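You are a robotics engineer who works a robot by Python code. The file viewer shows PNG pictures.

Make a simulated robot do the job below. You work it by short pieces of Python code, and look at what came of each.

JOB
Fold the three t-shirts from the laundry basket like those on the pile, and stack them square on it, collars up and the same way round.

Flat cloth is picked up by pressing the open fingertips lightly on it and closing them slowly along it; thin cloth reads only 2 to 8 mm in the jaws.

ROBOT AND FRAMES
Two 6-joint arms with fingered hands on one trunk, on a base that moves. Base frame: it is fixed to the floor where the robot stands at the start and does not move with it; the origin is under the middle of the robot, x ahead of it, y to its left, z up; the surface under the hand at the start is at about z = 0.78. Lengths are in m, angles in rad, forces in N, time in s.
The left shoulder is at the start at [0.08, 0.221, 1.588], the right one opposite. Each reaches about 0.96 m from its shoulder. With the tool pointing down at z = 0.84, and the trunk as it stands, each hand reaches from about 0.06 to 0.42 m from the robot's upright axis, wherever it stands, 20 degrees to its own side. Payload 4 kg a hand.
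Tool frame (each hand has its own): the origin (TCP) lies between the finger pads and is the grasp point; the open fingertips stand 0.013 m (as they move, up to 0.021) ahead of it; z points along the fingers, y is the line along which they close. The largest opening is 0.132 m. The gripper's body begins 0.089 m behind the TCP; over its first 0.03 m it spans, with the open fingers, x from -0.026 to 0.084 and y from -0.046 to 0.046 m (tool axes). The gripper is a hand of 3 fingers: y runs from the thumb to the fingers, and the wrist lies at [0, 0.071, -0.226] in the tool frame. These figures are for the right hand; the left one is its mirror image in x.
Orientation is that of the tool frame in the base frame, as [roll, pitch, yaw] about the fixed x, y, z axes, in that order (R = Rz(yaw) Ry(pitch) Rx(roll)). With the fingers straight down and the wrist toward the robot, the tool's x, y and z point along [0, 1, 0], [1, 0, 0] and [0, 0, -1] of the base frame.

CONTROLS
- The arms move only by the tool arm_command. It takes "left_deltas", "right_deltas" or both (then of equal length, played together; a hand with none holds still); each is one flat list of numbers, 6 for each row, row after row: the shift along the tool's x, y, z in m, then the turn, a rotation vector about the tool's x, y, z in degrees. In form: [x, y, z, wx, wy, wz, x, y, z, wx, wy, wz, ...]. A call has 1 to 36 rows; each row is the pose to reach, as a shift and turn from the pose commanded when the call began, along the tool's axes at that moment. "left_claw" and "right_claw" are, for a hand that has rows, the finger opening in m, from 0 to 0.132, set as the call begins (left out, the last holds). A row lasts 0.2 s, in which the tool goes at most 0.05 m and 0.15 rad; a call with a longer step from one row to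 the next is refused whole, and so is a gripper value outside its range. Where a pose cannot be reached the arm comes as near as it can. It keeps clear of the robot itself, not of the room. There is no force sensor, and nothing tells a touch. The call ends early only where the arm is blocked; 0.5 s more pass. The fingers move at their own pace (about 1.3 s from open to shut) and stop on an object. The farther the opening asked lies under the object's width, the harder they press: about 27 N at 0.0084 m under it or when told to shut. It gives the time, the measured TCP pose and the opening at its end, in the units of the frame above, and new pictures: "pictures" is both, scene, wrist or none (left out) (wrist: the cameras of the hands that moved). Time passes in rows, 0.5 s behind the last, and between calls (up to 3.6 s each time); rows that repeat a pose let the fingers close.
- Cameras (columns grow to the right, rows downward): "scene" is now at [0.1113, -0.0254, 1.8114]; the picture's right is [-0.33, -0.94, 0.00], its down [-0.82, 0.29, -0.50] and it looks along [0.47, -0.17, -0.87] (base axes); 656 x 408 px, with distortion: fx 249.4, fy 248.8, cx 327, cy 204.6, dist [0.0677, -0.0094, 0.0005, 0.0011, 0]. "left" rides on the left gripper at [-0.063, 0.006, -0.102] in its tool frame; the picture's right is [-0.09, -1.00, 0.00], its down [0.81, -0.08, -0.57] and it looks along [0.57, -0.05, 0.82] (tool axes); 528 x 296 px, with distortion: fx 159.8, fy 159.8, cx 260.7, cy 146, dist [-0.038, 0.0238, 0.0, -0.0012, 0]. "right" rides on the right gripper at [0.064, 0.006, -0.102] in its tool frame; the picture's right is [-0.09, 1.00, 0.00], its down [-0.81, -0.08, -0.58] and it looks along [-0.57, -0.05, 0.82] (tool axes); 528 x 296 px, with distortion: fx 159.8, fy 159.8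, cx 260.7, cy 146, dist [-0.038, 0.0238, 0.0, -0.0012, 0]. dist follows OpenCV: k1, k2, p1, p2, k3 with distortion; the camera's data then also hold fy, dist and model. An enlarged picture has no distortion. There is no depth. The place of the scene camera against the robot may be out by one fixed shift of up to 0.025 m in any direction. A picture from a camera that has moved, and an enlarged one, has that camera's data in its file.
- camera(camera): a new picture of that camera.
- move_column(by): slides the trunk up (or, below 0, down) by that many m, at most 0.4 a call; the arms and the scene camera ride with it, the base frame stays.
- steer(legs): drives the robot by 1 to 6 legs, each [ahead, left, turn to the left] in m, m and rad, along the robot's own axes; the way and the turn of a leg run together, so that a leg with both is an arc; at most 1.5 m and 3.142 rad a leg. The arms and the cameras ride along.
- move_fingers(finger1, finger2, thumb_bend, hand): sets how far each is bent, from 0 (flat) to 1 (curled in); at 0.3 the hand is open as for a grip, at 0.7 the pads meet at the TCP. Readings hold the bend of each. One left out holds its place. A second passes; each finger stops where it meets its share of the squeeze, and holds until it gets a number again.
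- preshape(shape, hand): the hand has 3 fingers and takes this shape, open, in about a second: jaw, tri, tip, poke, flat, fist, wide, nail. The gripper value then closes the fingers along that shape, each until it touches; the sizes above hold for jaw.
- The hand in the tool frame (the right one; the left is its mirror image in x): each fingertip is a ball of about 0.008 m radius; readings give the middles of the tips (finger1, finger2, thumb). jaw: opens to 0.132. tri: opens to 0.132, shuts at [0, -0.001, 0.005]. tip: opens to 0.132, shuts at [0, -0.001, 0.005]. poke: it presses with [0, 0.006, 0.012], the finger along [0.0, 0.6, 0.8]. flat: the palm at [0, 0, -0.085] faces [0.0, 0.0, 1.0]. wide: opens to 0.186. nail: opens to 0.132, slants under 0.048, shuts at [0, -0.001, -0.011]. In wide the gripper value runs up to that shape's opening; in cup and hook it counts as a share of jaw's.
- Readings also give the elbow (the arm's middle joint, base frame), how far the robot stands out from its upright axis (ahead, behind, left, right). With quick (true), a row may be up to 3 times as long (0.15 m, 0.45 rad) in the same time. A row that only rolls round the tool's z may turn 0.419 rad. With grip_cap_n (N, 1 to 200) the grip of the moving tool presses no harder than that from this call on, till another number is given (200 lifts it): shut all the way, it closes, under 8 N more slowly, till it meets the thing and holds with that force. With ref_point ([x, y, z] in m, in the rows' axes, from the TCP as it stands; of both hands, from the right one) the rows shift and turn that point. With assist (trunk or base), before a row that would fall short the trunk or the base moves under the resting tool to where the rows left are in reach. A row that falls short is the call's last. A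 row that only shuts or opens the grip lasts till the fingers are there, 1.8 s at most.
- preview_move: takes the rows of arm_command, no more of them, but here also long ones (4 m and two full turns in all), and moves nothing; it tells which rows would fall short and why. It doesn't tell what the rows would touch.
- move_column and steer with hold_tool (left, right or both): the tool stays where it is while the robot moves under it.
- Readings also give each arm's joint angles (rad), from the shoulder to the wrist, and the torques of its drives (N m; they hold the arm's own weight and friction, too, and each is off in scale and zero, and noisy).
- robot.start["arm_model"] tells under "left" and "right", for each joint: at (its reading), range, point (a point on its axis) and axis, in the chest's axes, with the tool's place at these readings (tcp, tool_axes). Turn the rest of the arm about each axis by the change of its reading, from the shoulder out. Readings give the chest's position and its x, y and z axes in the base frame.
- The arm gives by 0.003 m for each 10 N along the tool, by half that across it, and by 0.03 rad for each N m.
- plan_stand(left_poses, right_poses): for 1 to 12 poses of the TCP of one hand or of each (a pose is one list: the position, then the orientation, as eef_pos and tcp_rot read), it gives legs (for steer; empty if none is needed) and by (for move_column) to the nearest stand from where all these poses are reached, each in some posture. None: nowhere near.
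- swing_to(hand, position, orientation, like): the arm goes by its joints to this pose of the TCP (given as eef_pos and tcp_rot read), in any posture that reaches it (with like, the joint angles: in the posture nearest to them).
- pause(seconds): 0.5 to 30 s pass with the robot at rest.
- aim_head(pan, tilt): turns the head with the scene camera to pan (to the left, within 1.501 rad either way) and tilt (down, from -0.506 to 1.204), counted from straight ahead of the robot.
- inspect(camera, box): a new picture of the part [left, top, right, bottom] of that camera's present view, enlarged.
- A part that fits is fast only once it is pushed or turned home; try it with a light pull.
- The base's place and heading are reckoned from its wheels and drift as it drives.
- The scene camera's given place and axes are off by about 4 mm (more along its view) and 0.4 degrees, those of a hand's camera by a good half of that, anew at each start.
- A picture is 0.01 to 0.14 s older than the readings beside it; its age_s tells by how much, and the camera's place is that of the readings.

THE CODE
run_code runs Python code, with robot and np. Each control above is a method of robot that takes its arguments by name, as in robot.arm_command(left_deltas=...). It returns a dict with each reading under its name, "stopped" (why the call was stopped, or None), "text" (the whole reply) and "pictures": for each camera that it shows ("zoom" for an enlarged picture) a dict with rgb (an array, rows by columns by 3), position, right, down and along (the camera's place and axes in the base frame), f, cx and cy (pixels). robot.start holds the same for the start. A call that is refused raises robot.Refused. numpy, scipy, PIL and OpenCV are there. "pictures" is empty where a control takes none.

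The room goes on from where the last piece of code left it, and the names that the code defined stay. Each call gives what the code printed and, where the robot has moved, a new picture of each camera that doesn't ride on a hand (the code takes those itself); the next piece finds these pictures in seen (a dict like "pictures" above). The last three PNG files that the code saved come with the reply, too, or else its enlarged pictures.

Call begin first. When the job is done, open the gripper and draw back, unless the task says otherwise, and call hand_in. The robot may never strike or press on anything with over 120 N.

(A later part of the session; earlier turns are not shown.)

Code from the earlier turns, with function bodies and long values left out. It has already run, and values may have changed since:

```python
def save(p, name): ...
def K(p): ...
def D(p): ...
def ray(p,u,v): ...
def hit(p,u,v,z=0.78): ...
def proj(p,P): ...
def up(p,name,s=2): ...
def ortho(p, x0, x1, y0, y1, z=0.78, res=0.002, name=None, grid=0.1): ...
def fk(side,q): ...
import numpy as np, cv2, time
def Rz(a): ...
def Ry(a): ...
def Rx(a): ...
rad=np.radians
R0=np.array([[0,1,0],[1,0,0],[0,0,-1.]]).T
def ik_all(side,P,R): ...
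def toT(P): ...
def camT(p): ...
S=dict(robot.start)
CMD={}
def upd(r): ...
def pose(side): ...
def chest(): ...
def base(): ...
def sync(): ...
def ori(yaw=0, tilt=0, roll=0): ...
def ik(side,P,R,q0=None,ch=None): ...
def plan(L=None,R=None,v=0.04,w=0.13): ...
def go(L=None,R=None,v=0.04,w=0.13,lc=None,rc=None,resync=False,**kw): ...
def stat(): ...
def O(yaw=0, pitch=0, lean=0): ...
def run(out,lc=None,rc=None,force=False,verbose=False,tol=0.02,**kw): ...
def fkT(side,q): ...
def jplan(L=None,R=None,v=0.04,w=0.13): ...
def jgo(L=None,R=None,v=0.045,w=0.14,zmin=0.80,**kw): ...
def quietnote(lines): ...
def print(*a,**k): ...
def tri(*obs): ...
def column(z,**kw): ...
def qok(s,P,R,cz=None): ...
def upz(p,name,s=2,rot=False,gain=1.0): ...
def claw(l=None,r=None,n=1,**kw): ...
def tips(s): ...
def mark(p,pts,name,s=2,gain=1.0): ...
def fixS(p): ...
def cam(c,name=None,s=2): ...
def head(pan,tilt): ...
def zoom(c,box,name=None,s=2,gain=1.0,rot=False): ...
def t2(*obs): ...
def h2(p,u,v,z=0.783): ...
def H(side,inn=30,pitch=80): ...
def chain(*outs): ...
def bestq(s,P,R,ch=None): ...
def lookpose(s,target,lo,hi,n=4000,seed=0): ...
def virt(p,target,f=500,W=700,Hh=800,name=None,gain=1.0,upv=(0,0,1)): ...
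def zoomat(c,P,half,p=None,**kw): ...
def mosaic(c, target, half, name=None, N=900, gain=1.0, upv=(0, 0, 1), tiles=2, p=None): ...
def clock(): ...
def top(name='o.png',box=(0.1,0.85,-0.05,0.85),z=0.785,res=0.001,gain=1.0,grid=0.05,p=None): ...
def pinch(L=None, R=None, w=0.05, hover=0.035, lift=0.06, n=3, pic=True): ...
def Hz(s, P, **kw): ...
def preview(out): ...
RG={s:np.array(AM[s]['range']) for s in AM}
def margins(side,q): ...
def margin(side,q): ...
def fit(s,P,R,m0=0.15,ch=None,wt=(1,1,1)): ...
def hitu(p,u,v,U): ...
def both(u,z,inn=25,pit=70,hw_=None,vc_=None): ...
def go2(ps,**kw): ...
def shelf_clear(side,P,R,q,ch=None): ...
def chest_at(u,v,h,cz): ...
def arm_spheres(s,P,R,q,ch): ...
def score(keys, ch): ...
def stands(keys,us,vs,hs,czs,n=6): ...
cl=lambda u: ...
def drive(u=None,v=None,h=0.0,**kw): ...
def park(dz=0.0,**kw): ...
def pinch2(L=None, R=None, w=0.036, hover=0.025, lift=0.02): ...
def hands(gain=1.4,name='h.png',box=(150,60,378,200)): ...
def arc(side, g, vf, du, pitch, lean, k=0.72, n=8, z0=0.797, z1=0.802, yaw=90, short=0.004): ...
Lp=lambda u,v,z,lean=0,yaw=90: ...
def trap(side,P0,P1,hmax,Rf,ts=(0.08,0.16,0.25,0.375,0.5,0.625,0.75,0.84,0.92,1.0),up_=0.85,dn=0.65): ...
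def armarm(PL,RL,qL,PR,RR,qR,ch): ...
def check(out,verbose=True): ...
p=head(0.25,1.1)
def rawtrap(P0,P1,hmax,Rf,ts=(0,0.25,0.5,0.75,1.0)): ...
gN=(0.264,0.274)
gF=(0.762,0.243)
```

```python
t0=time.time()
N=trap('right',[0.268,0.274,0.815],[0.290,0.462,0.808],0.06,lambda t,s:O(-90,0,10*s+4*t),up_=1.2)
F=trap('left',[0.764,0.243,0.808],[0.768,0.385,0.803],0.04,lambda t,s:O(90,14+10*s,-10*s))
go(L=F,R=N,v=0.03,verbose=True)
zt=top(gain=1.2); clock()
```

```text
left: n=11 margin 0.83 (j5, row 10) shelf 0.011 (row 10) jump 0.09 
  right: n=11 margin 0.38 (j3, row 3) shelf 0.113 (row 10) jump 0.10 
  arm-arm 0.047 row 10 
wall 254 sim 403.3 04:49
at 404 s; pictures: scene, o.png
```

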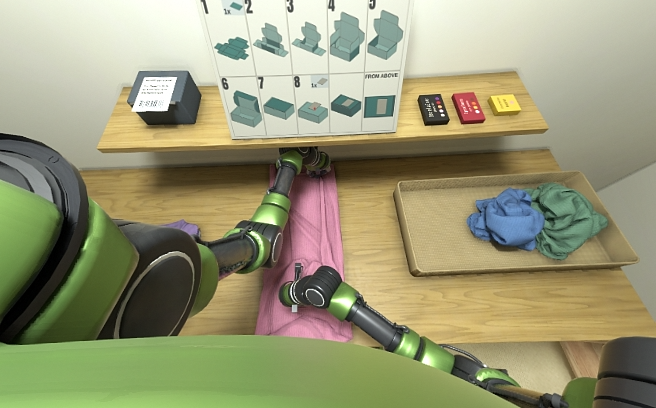

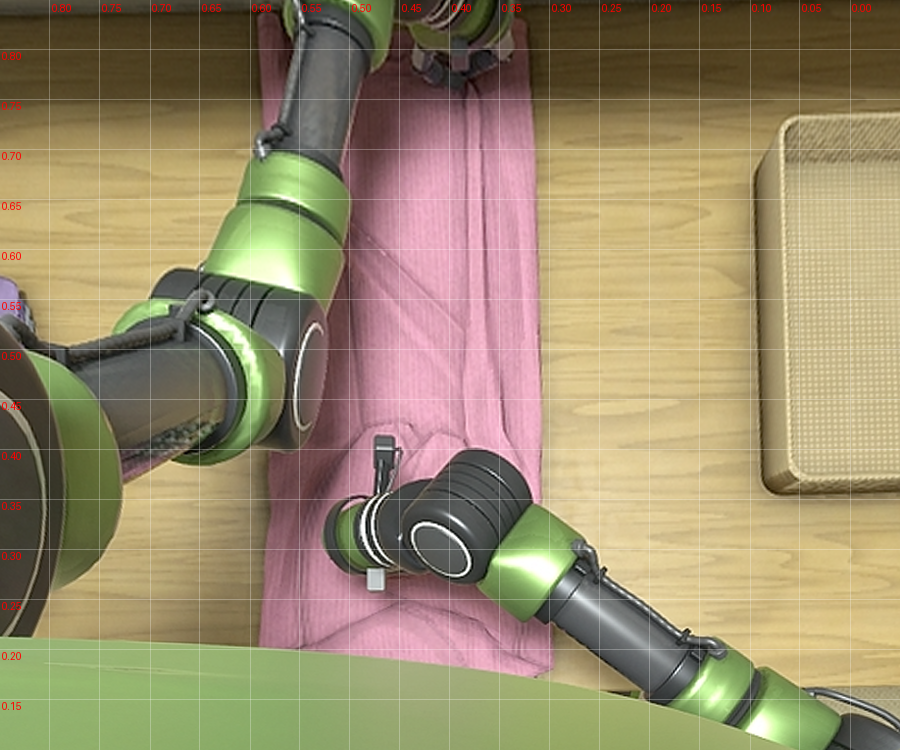

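```python
t0=time.time()
go(R=[([0.290,0.480,0.822],O(-90,0,8)),([0.290,0.503,0.808],O(-90,0,6))],v=0.015,verbose=True)
claw(0.03,0.03,n=3)
go(R=[([0.288,0.515,0.814],O(-90,0,6)),([0.280,0.51,0.85],O(-90,5,12)),([0.28,0.42,0.88],O(-90,10,10)),fit('right',[0.30,0.20,0.95],O(-95,20))],
   L=[([0.768,0.403,0.807],O(90,16)),([0.755,0.415,0.83],O(90,28)),([0.72,0.44,0.86],O(90,38)),fit('left',[0.56,0.62,0.95],O(90,45))],v=[0.012,0.02,0.04,0.048])
park(); drive(-0.02,0.45,0); p=head(0,1.1); zt=top(gain=1.2,p=p,box=(0.1,0.85,0.2,1.15)); stat(); clock()
```

```text
right: n=4 margin 0.49 (j2, row 3) shelf 0.112 (row 3) jump 0.05 
  arm-arm 0.021 row 3 
  arm-arm -0.009 row 3 BAD
Traceback (most recent call last):
  File "code94", line 5, in <module>
    go(R=[([0.288,0.515,0.814],O(-90,0,6)),([0.280,0.51,0.85],O(-90,5,12)),([0.28,0.42,0.88],O(-90,10,10)),fit('right',[0.30,0.20,0.95],O(-95,20))],
    ~~^^^^^^^^^^^^^^^^^^^^^^^^^^^^^^^^^^^^^^^^^^^^^^^^^^^^^^^^^^^^^^^^^^^^^^^^^^^^^^^^^^^^^^^^^^^^^^^^^^^^^^^^^^^^^^^^^^^^^^^^^^^^^^^^^^^^^^^^^^^^^^
  File "code6", line 94, in go
    return run(plan(L,R,v,w),lc,rc,**kw)
  File "code9", line 3, in run
    if not check(out,verbose) and not force: raise RuntimeError('path check failed')
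                                             ^^^^^^^^^^^^^^^^^^^^^^^^^^^^^^^^^^^^^^^
RuntimeError: path check failed
at 411 s; pictures: scene
```

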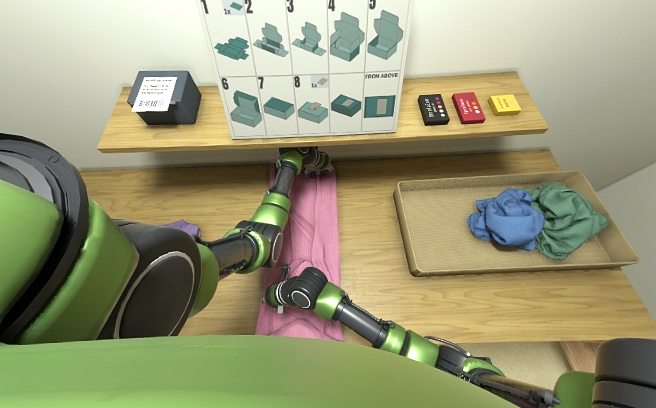

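```python
t0=time.time()
go(R=[([0.288,0.513,0.814],O(-90,0,6)),([0.280,0.505,0.85],O(-90,5,12)),([0.28,0.42,0.88],O(-90,10,10)),fit('right',[0.30,0.20,0.95],O(-95,20))],v=[0.012,0.02,0.04,0.048])
go(L=[([0.768,0.403,0.807],O(90,16)),([0.755,0.415,0.83],O(90,28)),([0.72,0.44,0.86],O(90,38)),fit('left',[0.56,0.62,0.95],O(90,45))],v=[0.012,0.02,0.04,0.048])
park(); drive(-0.02,0.45,0); p=head(0,1.1); zt=top(gain=1.2,p=p,box=(0.1,0.85,0.2,1.15)); stat(); clock()
```

```text
NOTE ["right hand out of reach, approached as far as the arm can: row 3 (row 3: the arm would meet the robot's body; short by 0.028 m and 0.07 rad)"]
STOPPED None
left [0.5806 0.6475 0.9624] err [-0.0394 -0.0888 -0.049 ] ang 0.265 w 0.0294 q [ 1.03 -0.28  0.    2.14  1.08 -1.87  0.78]
right [0.3557 0.1494 0.9535] err [ 0.0163  0.373  -0.0579] ang 0.842 w 0.0298 q [ 0.24 -0.52  0.    2.37  1.   -1.85  1.31]
base [ 0.093  0.367 -0.285] chest z 1.4314 t 418.3
Traceback (most recent call last):
  File "code95", line 5, in <module>
    park(); drive(-0.02,0.45,0); p=head(0,1.1); zt=top(gain=1.2,p=p,box=(0.1,0.85,0.2,1.15)); stat(); clock()
    ~~~~^^
  File "code74", line 23, in park
    return jgo(L=one('left'),R=one('right'),v=0.048,w=0.145,**kw)
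  File "code9", line 49, in jgo
    return run(o,**kw)
  File "code9", line 20, in run
    print('STOPPED',r['stopped']); stat(); sync(); raise RuntimeError('stopped')
                                                   ^^^^^^^^^^^^^^^^^^^^^^^^^^^^^
RuntimeError: stopped
at 418 s; pictures: scene
```

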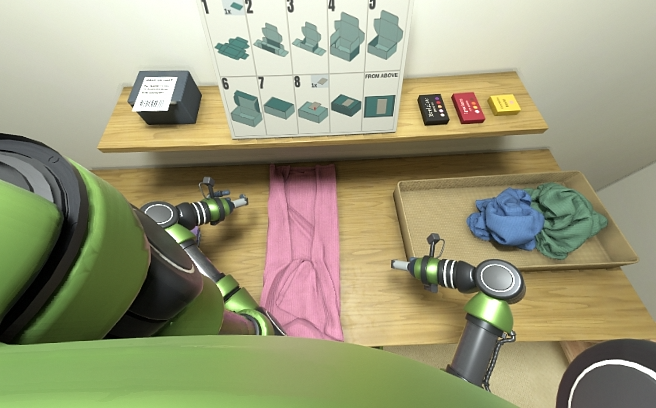

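```python
t0=time.time()
def margins(side,q):
    rg=RG[side]; m=np.minimum(q-rg[:,0],rg[:,1]-q)
    r=0.377*np.sin(q[1]+0.104); ex=0.075+r*np.cos(q[0]); ey=abs(0.22+r*np.sin(q[0]))
    m[2]=4*(np.hypot(max(0,ex+0.08),max(0,ey-0.11))-0.085)
    return m
def jstep(s,dq):
    q=np.array(S[s+'_joint angles']); A=fkT(s,q); B=fkT(s,q+np.array(dq)); P,R=CMD[s]
    return (P+B[0]-A[0],B[1]@A[1].T@R)
sync(); go(R=jstep('right',[0,0.3,0,-0.2,0,0,0]),force=True)
park(); drive(-0.02,0.45,0); p=head(0,1.1); zt=top(gain=1.1,p=p,box=(0.1,0.85,0.2,1.15)); stat(); clock()
```

```text
left [0.3803 0.9523 1.009 ] err [-0.0004  0.0004  0.    ] ang 0.0 w 0.0294 q [ 1.18 -0.13  0.    2.06  1.14 -1.87  0.57]
right [ 0.3833 -0.0513  1.0083] err [-0.0004  0.0004  0.0005] ang 0.0 w 0.0298 q [ 1.18 -0.12  0.    2.06  1.13 -1.87  0.57]
base [-0.021  0.448  0.002] chest z 1.4307 t 426.3
wall 17 sim 426.3 04:55
at 426 s; pictures: scene, o.png
```

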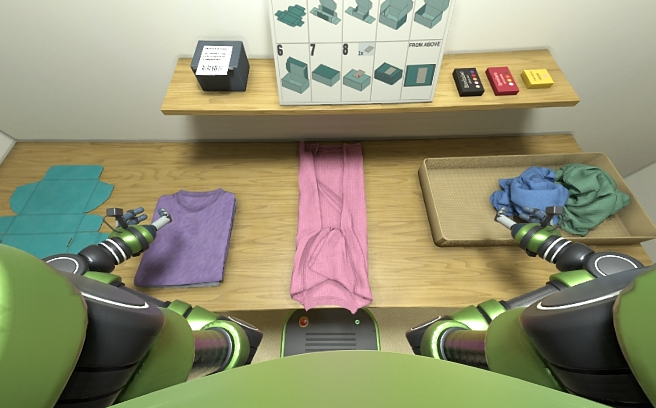

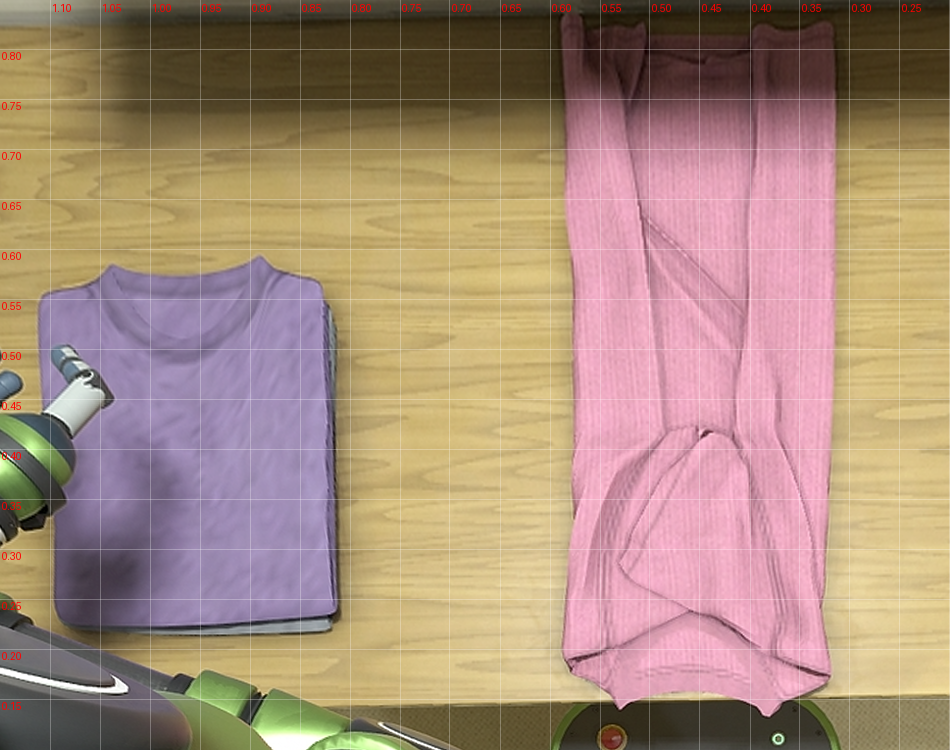

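```python
for cz in (1.45,1.5,1.55):
  for yaw in (145,155,165):
    line=f"cz {cz} yaw {yaw}: "
    for rel,z in ((0.27,0.795),(0.32,0.795),(0.5,1.04),(0.36,1.04),(0.5,0.92),(0.62,0.81),(0.68,0.81)):
        ch=chest_at(0,0,0,cz); q,m=bestq('left',[rel,0.11,z],O(yaw),ch)
        line+=f" ({rel},{z}):"+(f"{m:.2f}/j{margin('left',q)[1]}/{q[5]:.1f}" if q is not None else 'none')
    print(line)
z1=zoom('scene',[285,255,380,320],'z1.png')
```

```text
cz 1.45 yaw 145:  (0.27,0.795):0.06/j6/-0.7 (0.32,0.795):0.22/j6/-0.8 (0.5,1.04):0.19/j6/-1.6 (0.36,1.04):0.06/j3/-1.6 (0.5,0.92):0.28/j6/-1.2 (0.62,0.81):0.49/j6/-0.9 (0.68,0.81):0.58/j6/-0.8
cz 1.45 yaw 155:  (0.27,0.795):0.06/j6/-0.7 (0.32,0.795):-0.13/j6/-0.7 (0.5,1.04):0.03/j6/-1.6 (0.36,1.04):-0.08/j6/-1.6 (0.5,0.92):0.08/j6/-1.2 (0.62,0.81):0.23/j6/-0.8 (0.68,0.81):0.30/j6/-0.7
cz 1.45 yaw 165:  (0.27,0.795):0.42/j6/-0.8 (0.32,0.795):0.19/j6/-0.8 (0.5,1.04):-0.13/j6/-1.5 (0.36,1.04):-0.03/j6/-1.6 (0.5,0.92):-0.13/j6/-1.2 (0.62,0.81):-0.04/j6/-0.8 (0.68,0.81):0.00/j6/-0.7
cz 1.5 yaw 145:  (0.27,0.795):0.09/j6/-0.6 (0.32,0.795):0.27/j6/-0.6 (0.5,1.04):0.23/j6/-1.4 (0.36,1.04):0.13/j6/-1.4 (0.5,0.92):0.33/j6/-1.1 (0.62,0.81):0.59/j6/-0.7 (0.68,0.81):0.38/j3/-0.5
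cz 1.5 yaw 155:  (0.27,0.795):0.09/j6/-0.6 (0.32,0.795):-0.12/j6/-0.6 (0.5,1.04):0.05/j6/-1.4 (0.36,1.04):-0.07/j6/-1.4 (0.5,0.92):0.10/j6/-1.1 (0.62,0.81):0.30/j6/-0.6 (0.68,0.81):0.46/j3/-0.5
cz 1.5 yaw 165:  (0.27,0.795):0.50/j2/-0.6 (0.32,0.795):0.24/j6/-0.6 (0.5,1.04):-0.13/j6/-1.4 (0.36,1.04):-0.01/j6/-1.4 (0.5,0.92):-0.13/j6/-1.0 (0.62,0.81):-0.02/j6/-0.6 (0.68,0.81):0.06/j6/-0.4
cz 1.55 yaw 145:  (0.27,0.795):0.14/j6/-0.4 (0.32,0.795):0.29/j2/-0.5 (0.5,1.04):0.27/j6/-1.3 (0.36,1.04):0.17/j6/-1.2 (0.5,0.92):0.38/j6/-1.0 (0.62,0.81):0.55/j3/-0.5 (0.68,0.81):none
cz 1.55 yaw 155:  (0.27,0.795):0.14/j6/-0.4 (0.32,0.795):-0.12/j6/-0.5 (0.5,1.04):0.07/j6/-1.3 (0.36,1.04):-0.06/j6/-1.2 (0.5,0.92):0.13/j6/-0.9 (0.62,0.81):0.46/j6/-0.4 (0.68,0.81):none
cz 1.55 yaw 165:  (0.27,0.795):0.46/j2/-0.5 (0.32,0.795):0.31/j6/-0.5 (0.5,1.04):-0.13/j6/-1.2 (0.36,1.04):0.01/j6/-1.2 (0.5,0.92):-0.13/j6/-0.9 (0.62,0.81):0.02/j6/-0.4 (0.68,0.81):none
at 426 s; pictures: z1.png
```

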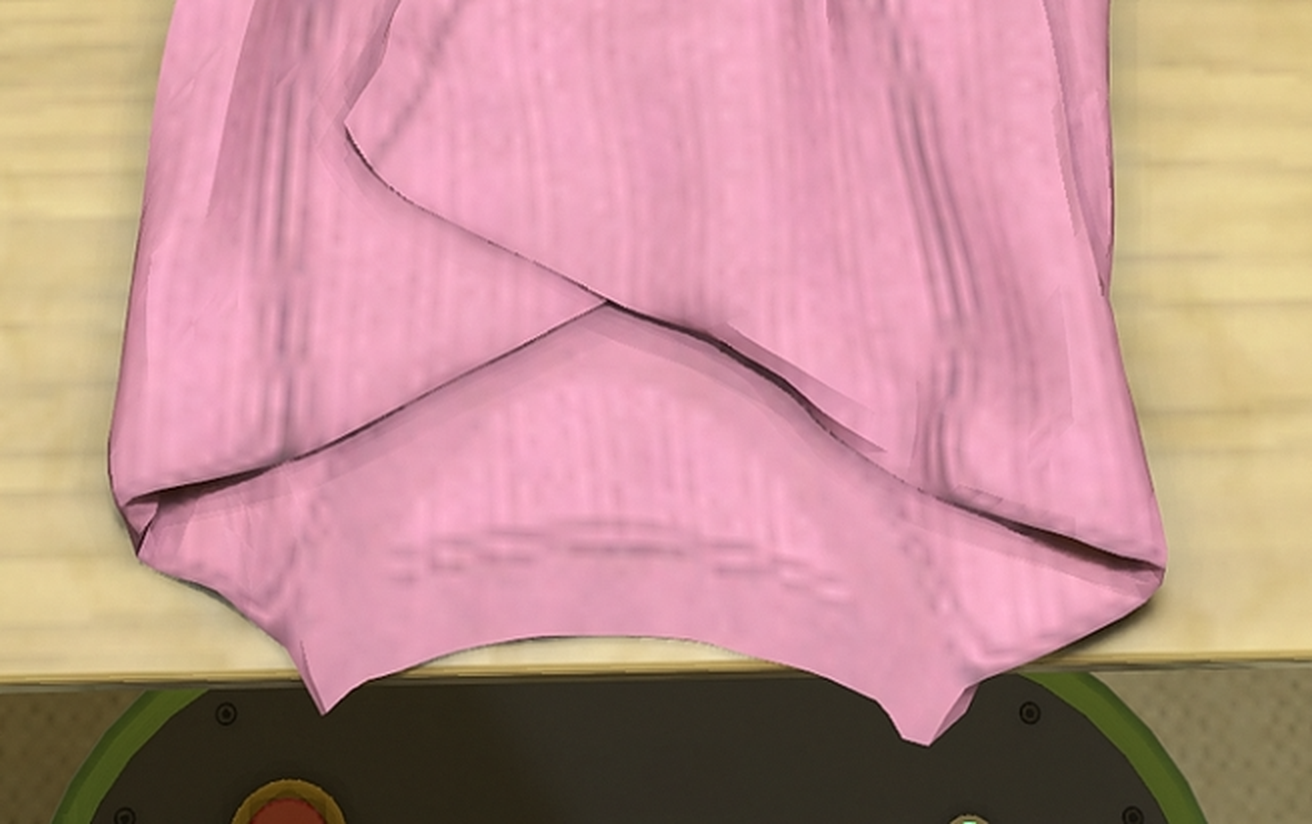

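```python
t0=time.time()
column(1.5); drive(-0.12,0.453,0)
zt=top('o.png',gain=1.0,box=(0.1,0.4,0.27,0.67),res=0.0005)
jgo(L=([0.19,0.575,0.87],O(145)),R=([0.185,0.33,0.87],O(-145)),lc=0.044,rc=0.044); stat(); clock()
```

```text
left [0.1882 0.5754 0.8721] err [-0.0018  0.0004  0.0021] ang 0.002 w 0.0429 q [-0.35 -0.53  0.    2.04  0.22 -0.83  2.79]
right [0.1829 0.3304 0.8715] err [-0.0021  0.0004  0.0015] ang 0.003 w 0.043 q [-0.31 -0.56  0.    2.05  0.26 -0.83  2.74]
base [-0.12   0.456  0.   ] chest z 1.5001 t 433.6
wall 15 sim 433.6 04:57
at 434 s; pictures: scene, o.png
```

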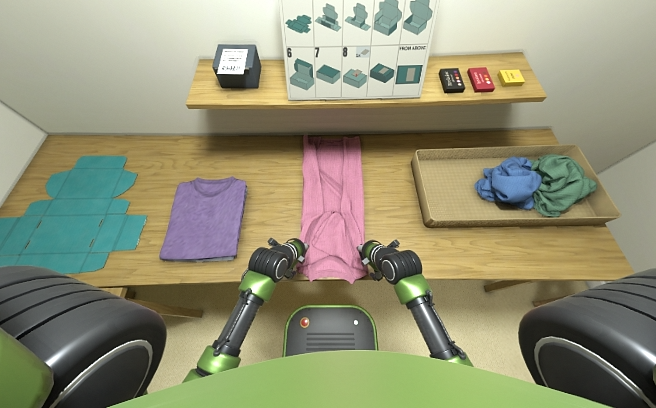

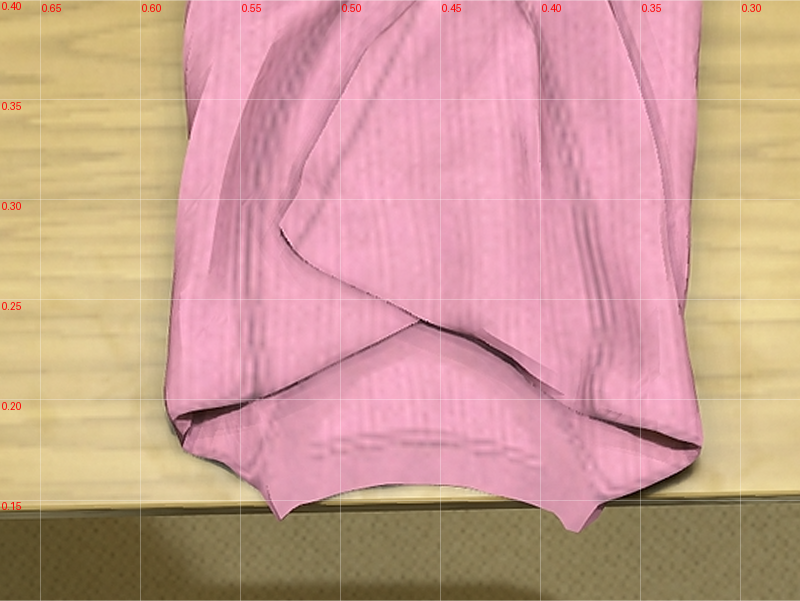

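```python
t0=time.time()
gL=(0.203,0.562); gR=(0.196,0.342)
pinch2(L=([*gL,0.7945],O(145,-3),(-0.82,0.574)),R=([*gR,0.7945],O(-145,-3),(-0.82,-0.574)),w=0.044,hover=0.025,lift=0.025)
hands(1.1); z1=zoom('scene',[275,225,395,300],'z1.png'); clock()
```

```text
left down [-0.0011  0.0002  0.0045] 0.0429
right down [-0.0041  0.0011  0.0031] 0.0434
left shut 0.0 [0.7, 0.71, 0.7]
right shut 0.0001 [0.69, 0.7, 0.69]
left up 0.0 [0.7, 0.74, 0.72]
right up 0.0001 [0.71, 0.71, 0.69]
wall 106 sim 438.6 04:59
at 439 s; pictures: scene, h.png, z1.png
```

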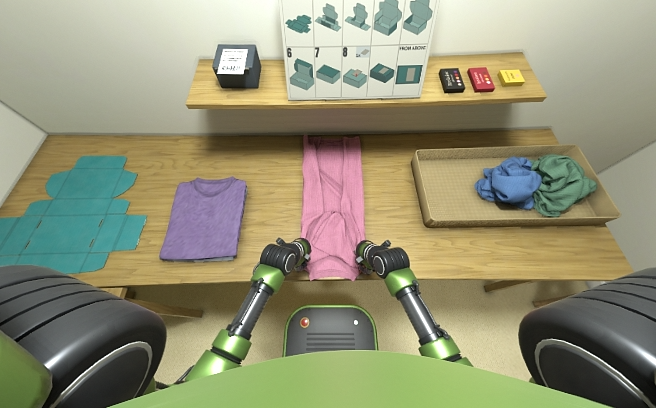

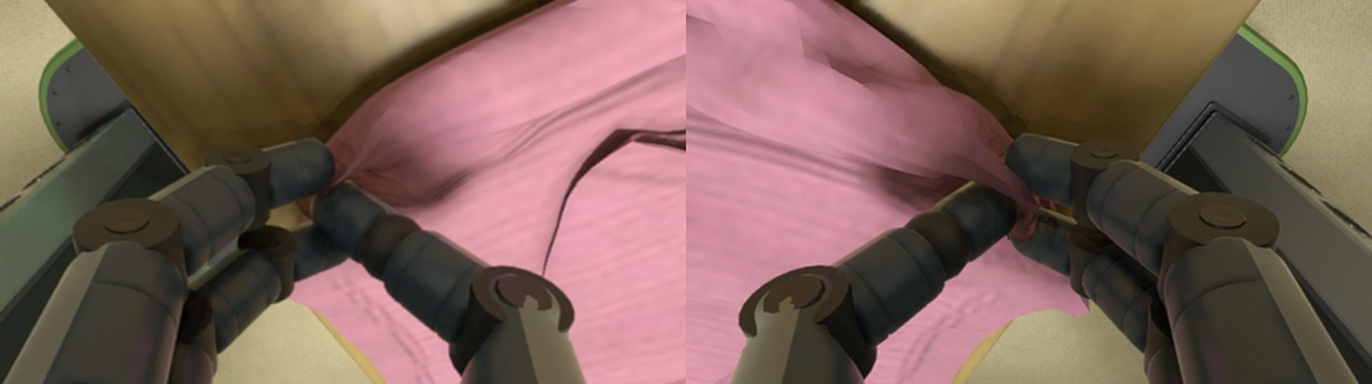

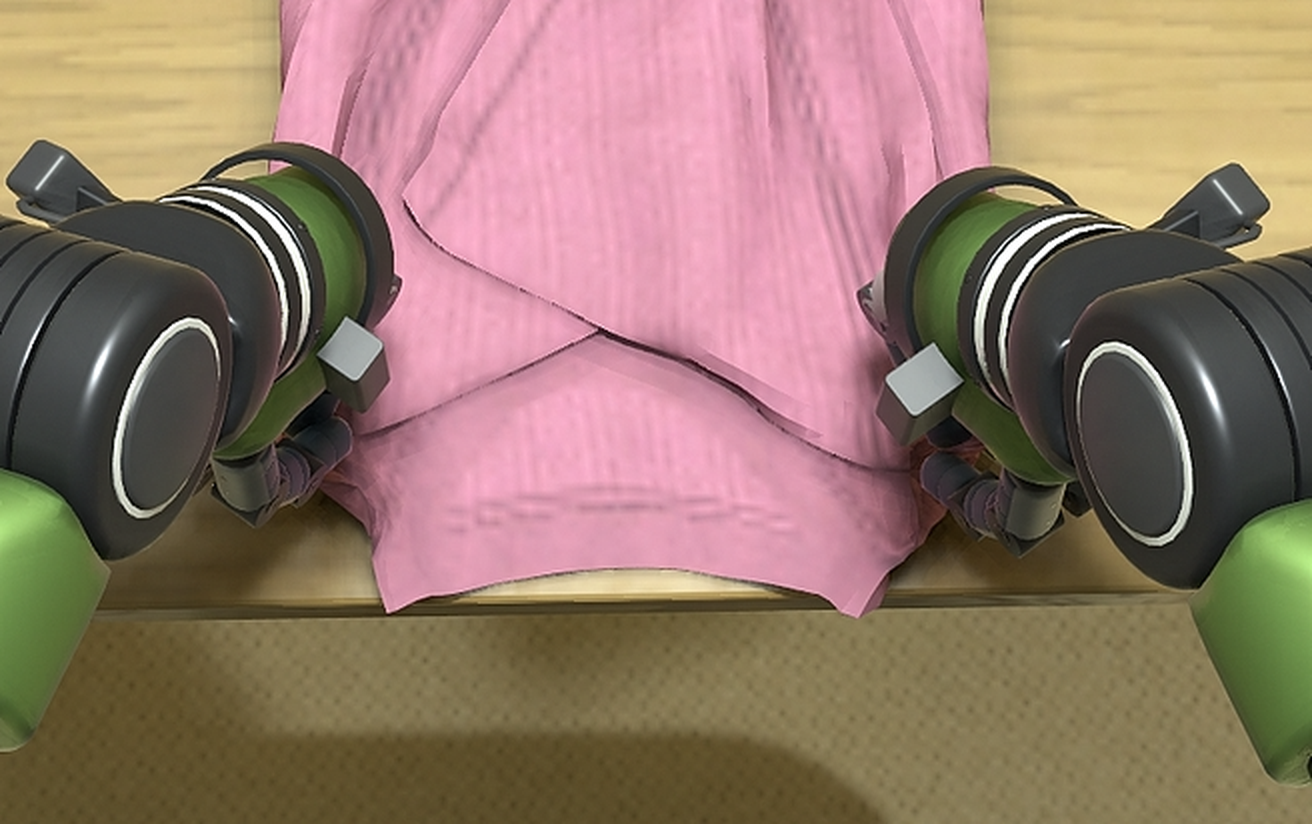

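```python
t0=time.time()
go(L=([0.197,0.570,0.825],O(145)),R=([0.193,0.334,0.825],O(-145)),v=0.01)
drive(-0.32,0.456,0); stat()
zt=top(gain=1.0,box=(-0.1,0.75,0.2,0.75)); clock()
```

```text
left [-0.0047  0.568   0.8269] err [0. 0. 0.] ang 0.0 w 0.0 q [-0.36 -0.48  0.    1.88  0.24 -0.72  2.77]
right [-0.0095  0.331   0.8249] err [0. 0. 0.] ang 0.0 w 0.0001 q [-0.32 -0.5   0.    1.88  0.28 -0.72  2.7 ]
base [-0.317  0.453  0.001] chest z 1.4998 t 442.7
wall 115 sim 442.7 05:01
at 443 s; pictures: scene, o.png
```

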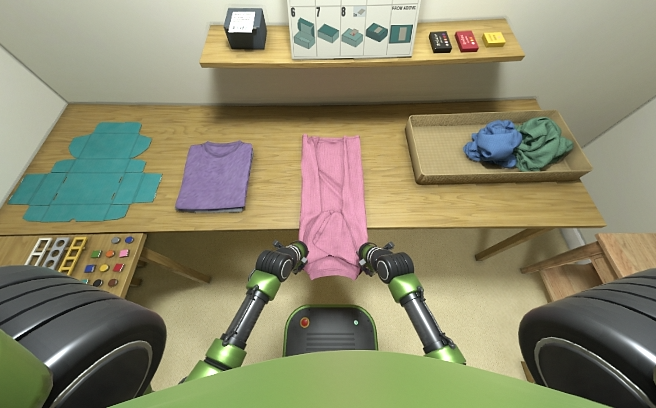

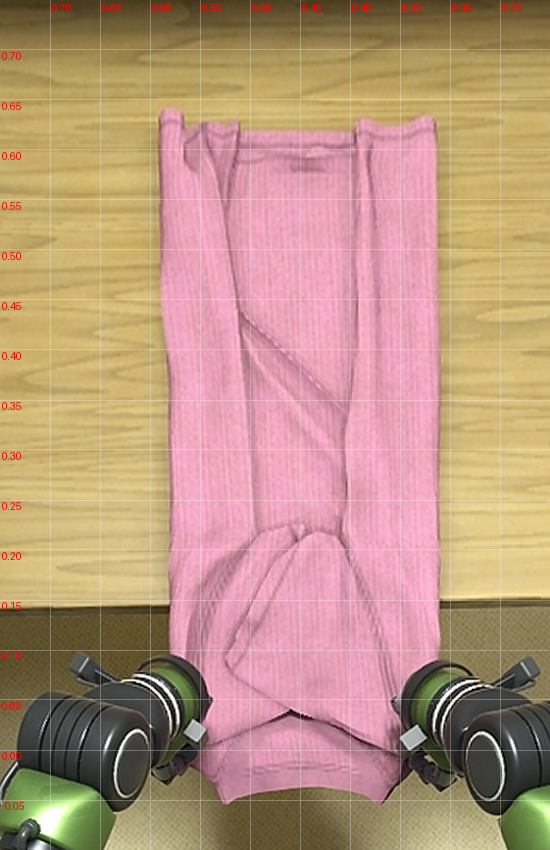

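```python
t0=time.time()
vc=0.451; hw=0.118
def pair(u,z,yaw=145,pit=0,h=None,c=None,du=0.0,m0=0.1):
    h=hw if h is None else h; c=vc if c is None else c
    return fit('left',[u+du,c+h,z],O(yaw,pit),m0=m0),fit('right',[u-du,c-h,z],O(-yaw,pit),m0=m0)
go2([pair(0.11,0.945,143),pair(0.27,1.06,142)],v=0.035,verbose=True)
drive(-0.075,0.453,base()[2],hold_tool='both'); stat()
zt=top(gain=1.0,box=(0.1,0.75,0.2,0.75)); z1=zoom('scene',[260,170,400,290],'z1.png'); clock()
```

```text
left: n=11 margin 0.26 (j2, row 1) shelf 0.226 (row 3) jump 0.09 
  right: n=11 margin 0.24 (j2, row 1) shelf 0.226 (row 3) jump 0.10 
  arm-arm 0.136 row 4 
left [0.2702 0.5666 1.0629] err [0. 0. 0.] ang 0.0 w 0.0 q [-0.29 -0.33  0.    2.48  0.24 -1.49  2.83]
right [0.2712 0.3345 1.0592] err [0. 0. 0.] ang 0.0 w 0.0001 q [-0.26 -0.34  0.    2.48  0.25 -1.48  2.81]
base [-0.075  0.453  0.001] chest z 1.4999 t 451.8
wall 225 sim 451.8 05:05
at 453 s; pictures: scene, o.png, z1.png
```

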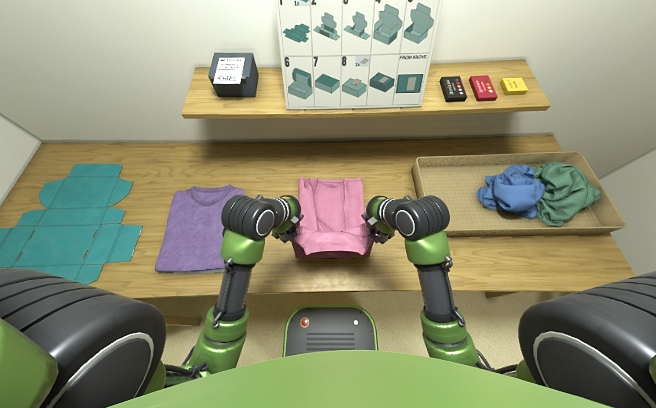

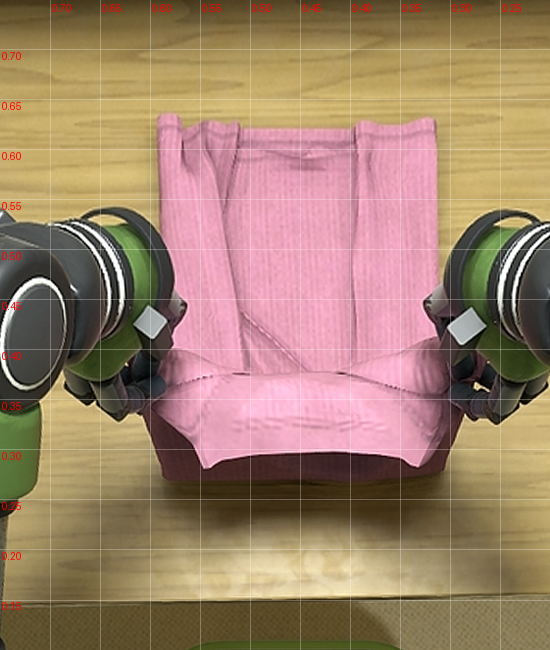

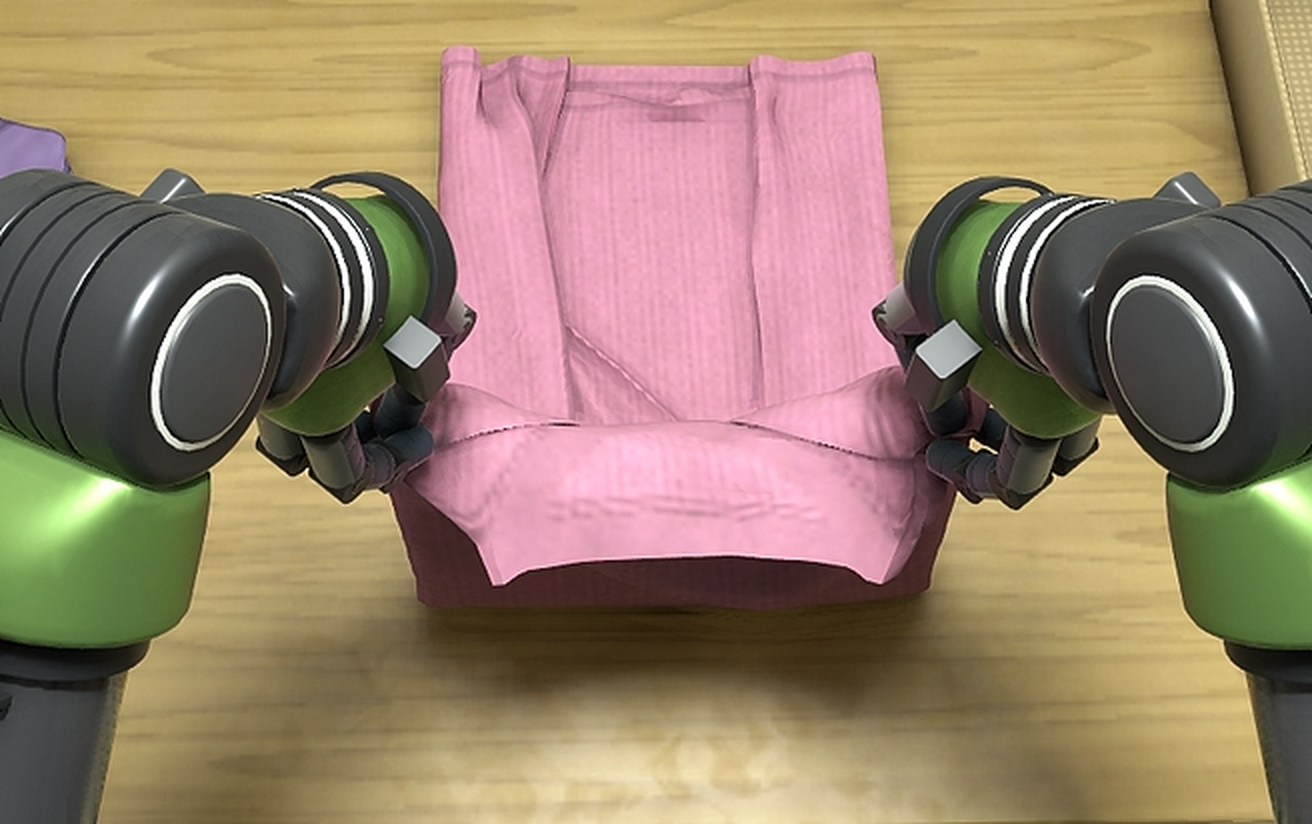

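```python
t0=time.time()
go2([pair(0.33,1.06,143),pair(0.47,0.93,145),pair(0.57,0.84,145),pair(0.60,0.815,145)],v=0.03,verbose=True)
zt=top(gain=1.0,box=(0.1,0.75,0.2,0.75)); z1=zoom('scene',[270,160,390,260],'z1.png'); hands(1.1); clock()
```

```text
left: n=16 margin 0.16 (j3, row 0) shelf 0.055 (row 15) jump 0.27 
  right: n=16 margin 0.16 (j3, row 0) shelf 0.055 (row 15) jump 0.26 
  arm-arm 0.134 row 0 
wall 135 sim 459.6 05:08
at 460 s; pictures: scene, o.png, z1.png, h.png
```

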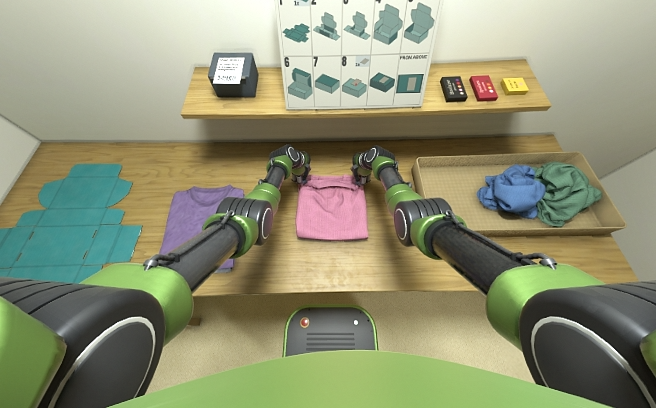

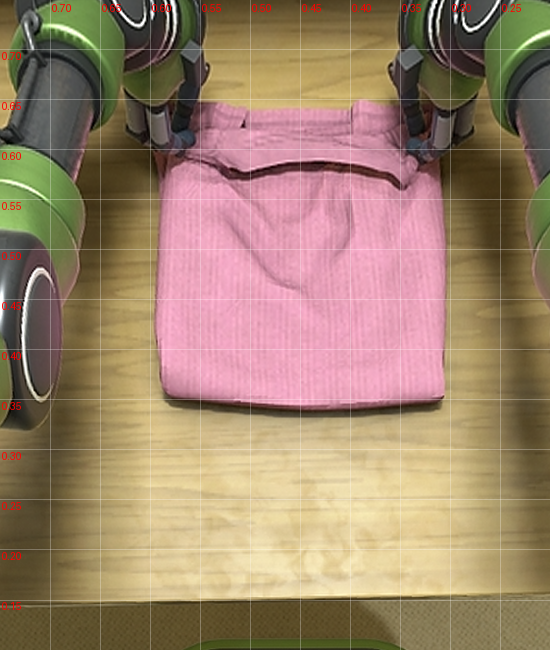

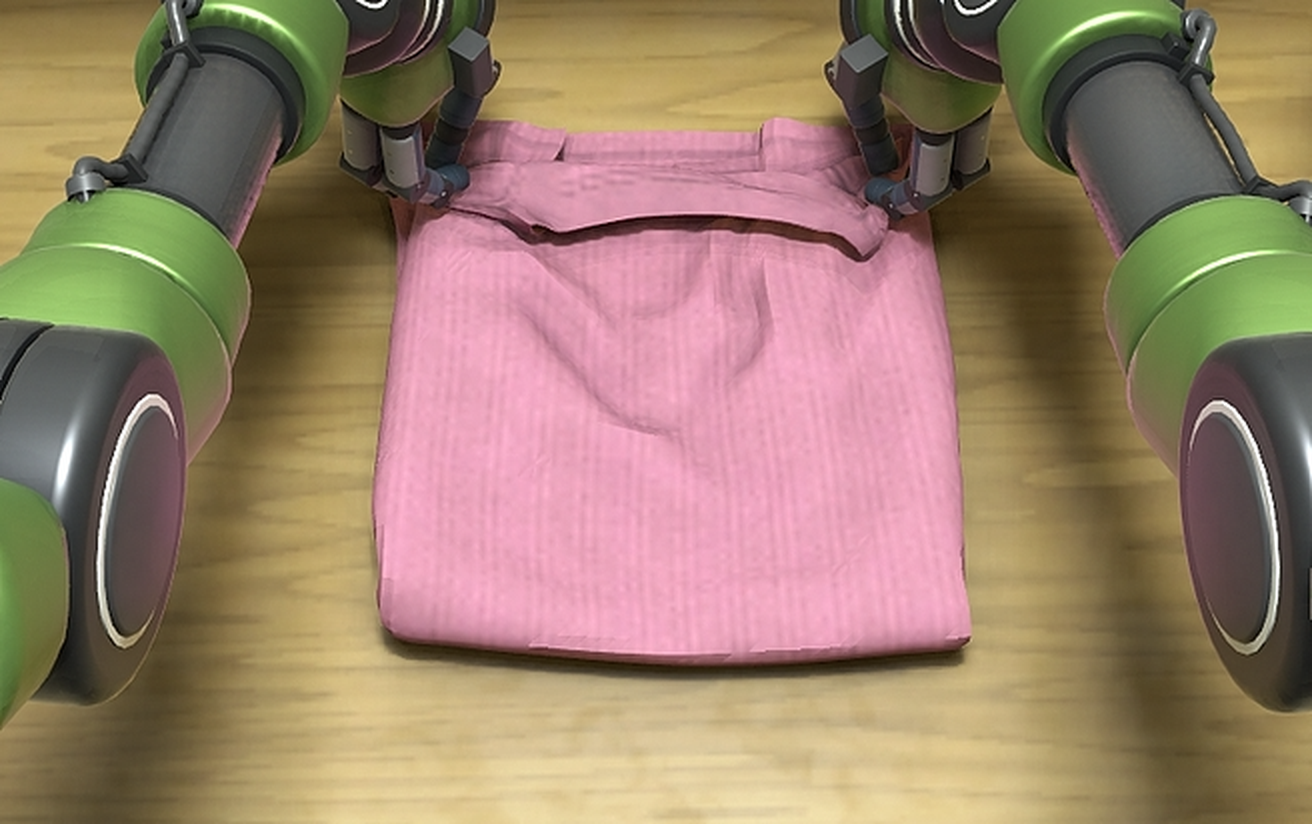

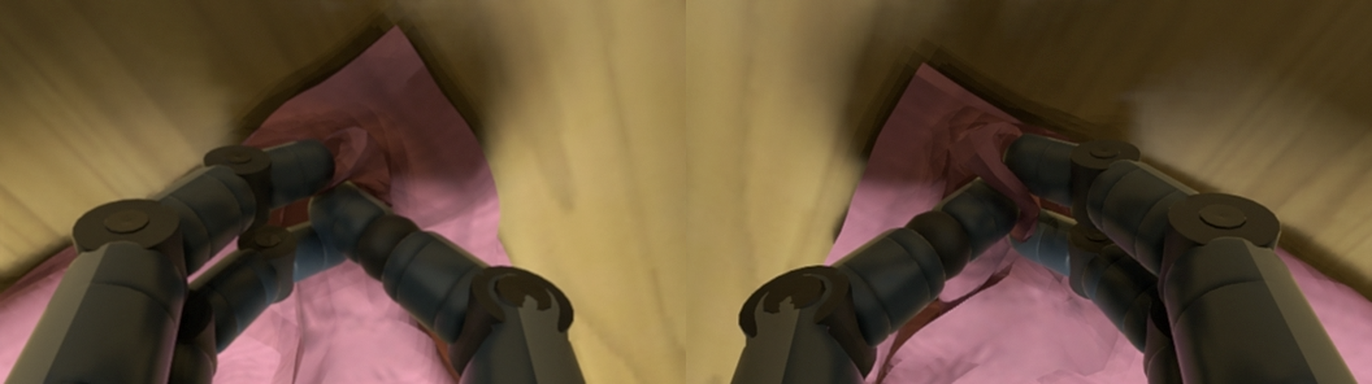

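```python
t0=time.time()
go2([pair(0.60,0.812,145)],v=0.03,lc=0.03,rc=0.03)
claw(0.03,0.03,n=2)
drive(-0.005,0.453,base()[2])
go2([pair(0.66,0.86,140,25,h=0.14),pair(0.52,0.97,115,40,h=0.36)],v=[0.03,0.048],verbose=True)
zt=top(gain=1.0,box=(0.1,0.75,0.2,0.75)); z1=zoom('scene',[270,160,390,260],'z1.png'); clock()
```

```text
left: n=10 margin 0.44 (j2, row 9) shelf 0.024 (row 0) jump 0.17 
  right: n=10 margin 0.44 (j2, row 9) shelf 0.027 (row 0) jump 0.17 
  arm-arm 0.147 row 0 
wall 102 sim 467.9 05:10
at 468 s; pictures: scene, o.png, z1.png
```

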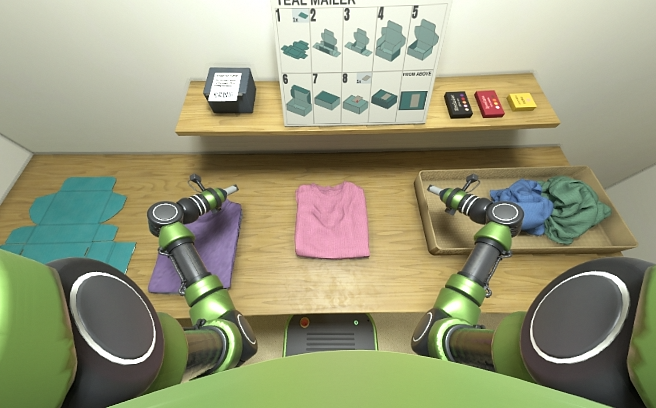

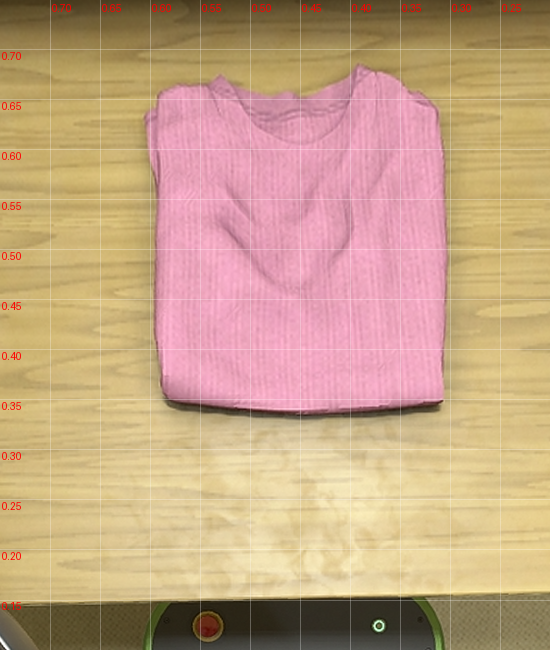

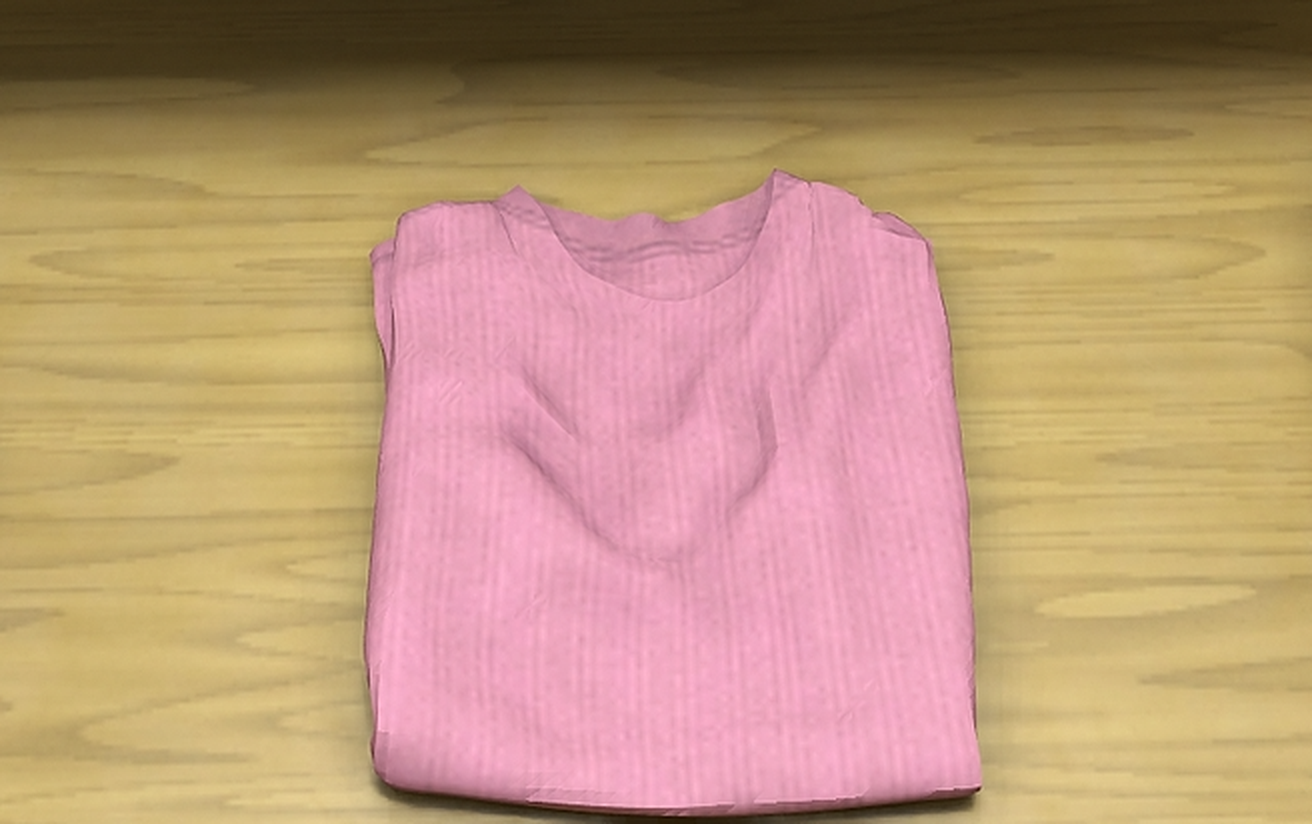

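```python
t0=time.time()
def OL(side,yaw,pitch,lean):
    # lean inward about the cloth's long axis first, then pitch forward
    sg=1 if side=='left' else -1
    return Ry(-rad(pitch))@Rx(rad(-sg*lean))@Rz(rad(sg*yaw))@R0
cP=0.945
keys=[(([u,cP+0.125,z],OL('left',90,pit,le)),([u,cP-0.125,z],OL('right',90,pit,le))) for u,z,pit,le in ((0.25,1.16,55,25),(0.25,1.09,50,25),(0.37,0.96,35,30),(0.505,0.835,10,35))]
res=stands(keys,[-0.22,-0.17,-0.12,-0.07],[0.76,0.80,0.84],[0,10],[1.4,1.45,1.5,1.58],n=8)
p=cam('scene'); print(hit(p,60,330,0.78))
go(L=fit('left',[0.60,0.68,0.85],O(125,10,-25)),R=fit('right',[0.60,0.23,0.86],O(-125,10,25)),v=0.048,lc=0.08,rc=0.08,verbose=True)
pl=cam('left'); pr=cam('right')
a=mosaic('left',[0.58,0.57,0.79],0.09,'m1.png',N=700,gain=1.3,tiles=1,p=pl); b=mosaic('right',[0.58,0.33,0.79],0.09,'m2.png',N=700,gain=1.3,tiles=1,p=pr); clock()
```

```text
[-0.194 -0.12   0.8    0.     1.4   -0.194  0.131  0.204]
[-0.211 -0.12   0.84   0.     1.4   -0.211  0.131  0.204]
[-0.23  -0.07   0.84  10.     1.45  -0.23   0.131  0.204]
[-0.276 -0.07   0.76  10.     1.4   -0.276  0.131  0.189]
[-0.28  -0.07   0.84   0.     1.45  -0.28   0.131  0.167]
[-0.304 -0.07   0.84   0.     1.4   -0.304  0.131  0.187]
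[-0.331 -0.07   0.8    0.     1.4   -0.331  0.131  0.167]
[-0.333 -0.07   0.8   10.     1.4   -0.333  0.131  0.204]
[0.1180985  1.31857362 0.78      ]
  left: n=6 margin 0.50 (j2, row 0) shelf 0.080 (row 1) jump 0.23 
  right: n=6 margin 0.51 (j2, row 0) shelf 0.078 (row 5) jump 0.21 
  arm-arm 0.304 row 0 
wall 9 sim 470.6 05:11
at 471 s; pictures: scene, m1.png, m2.png
```

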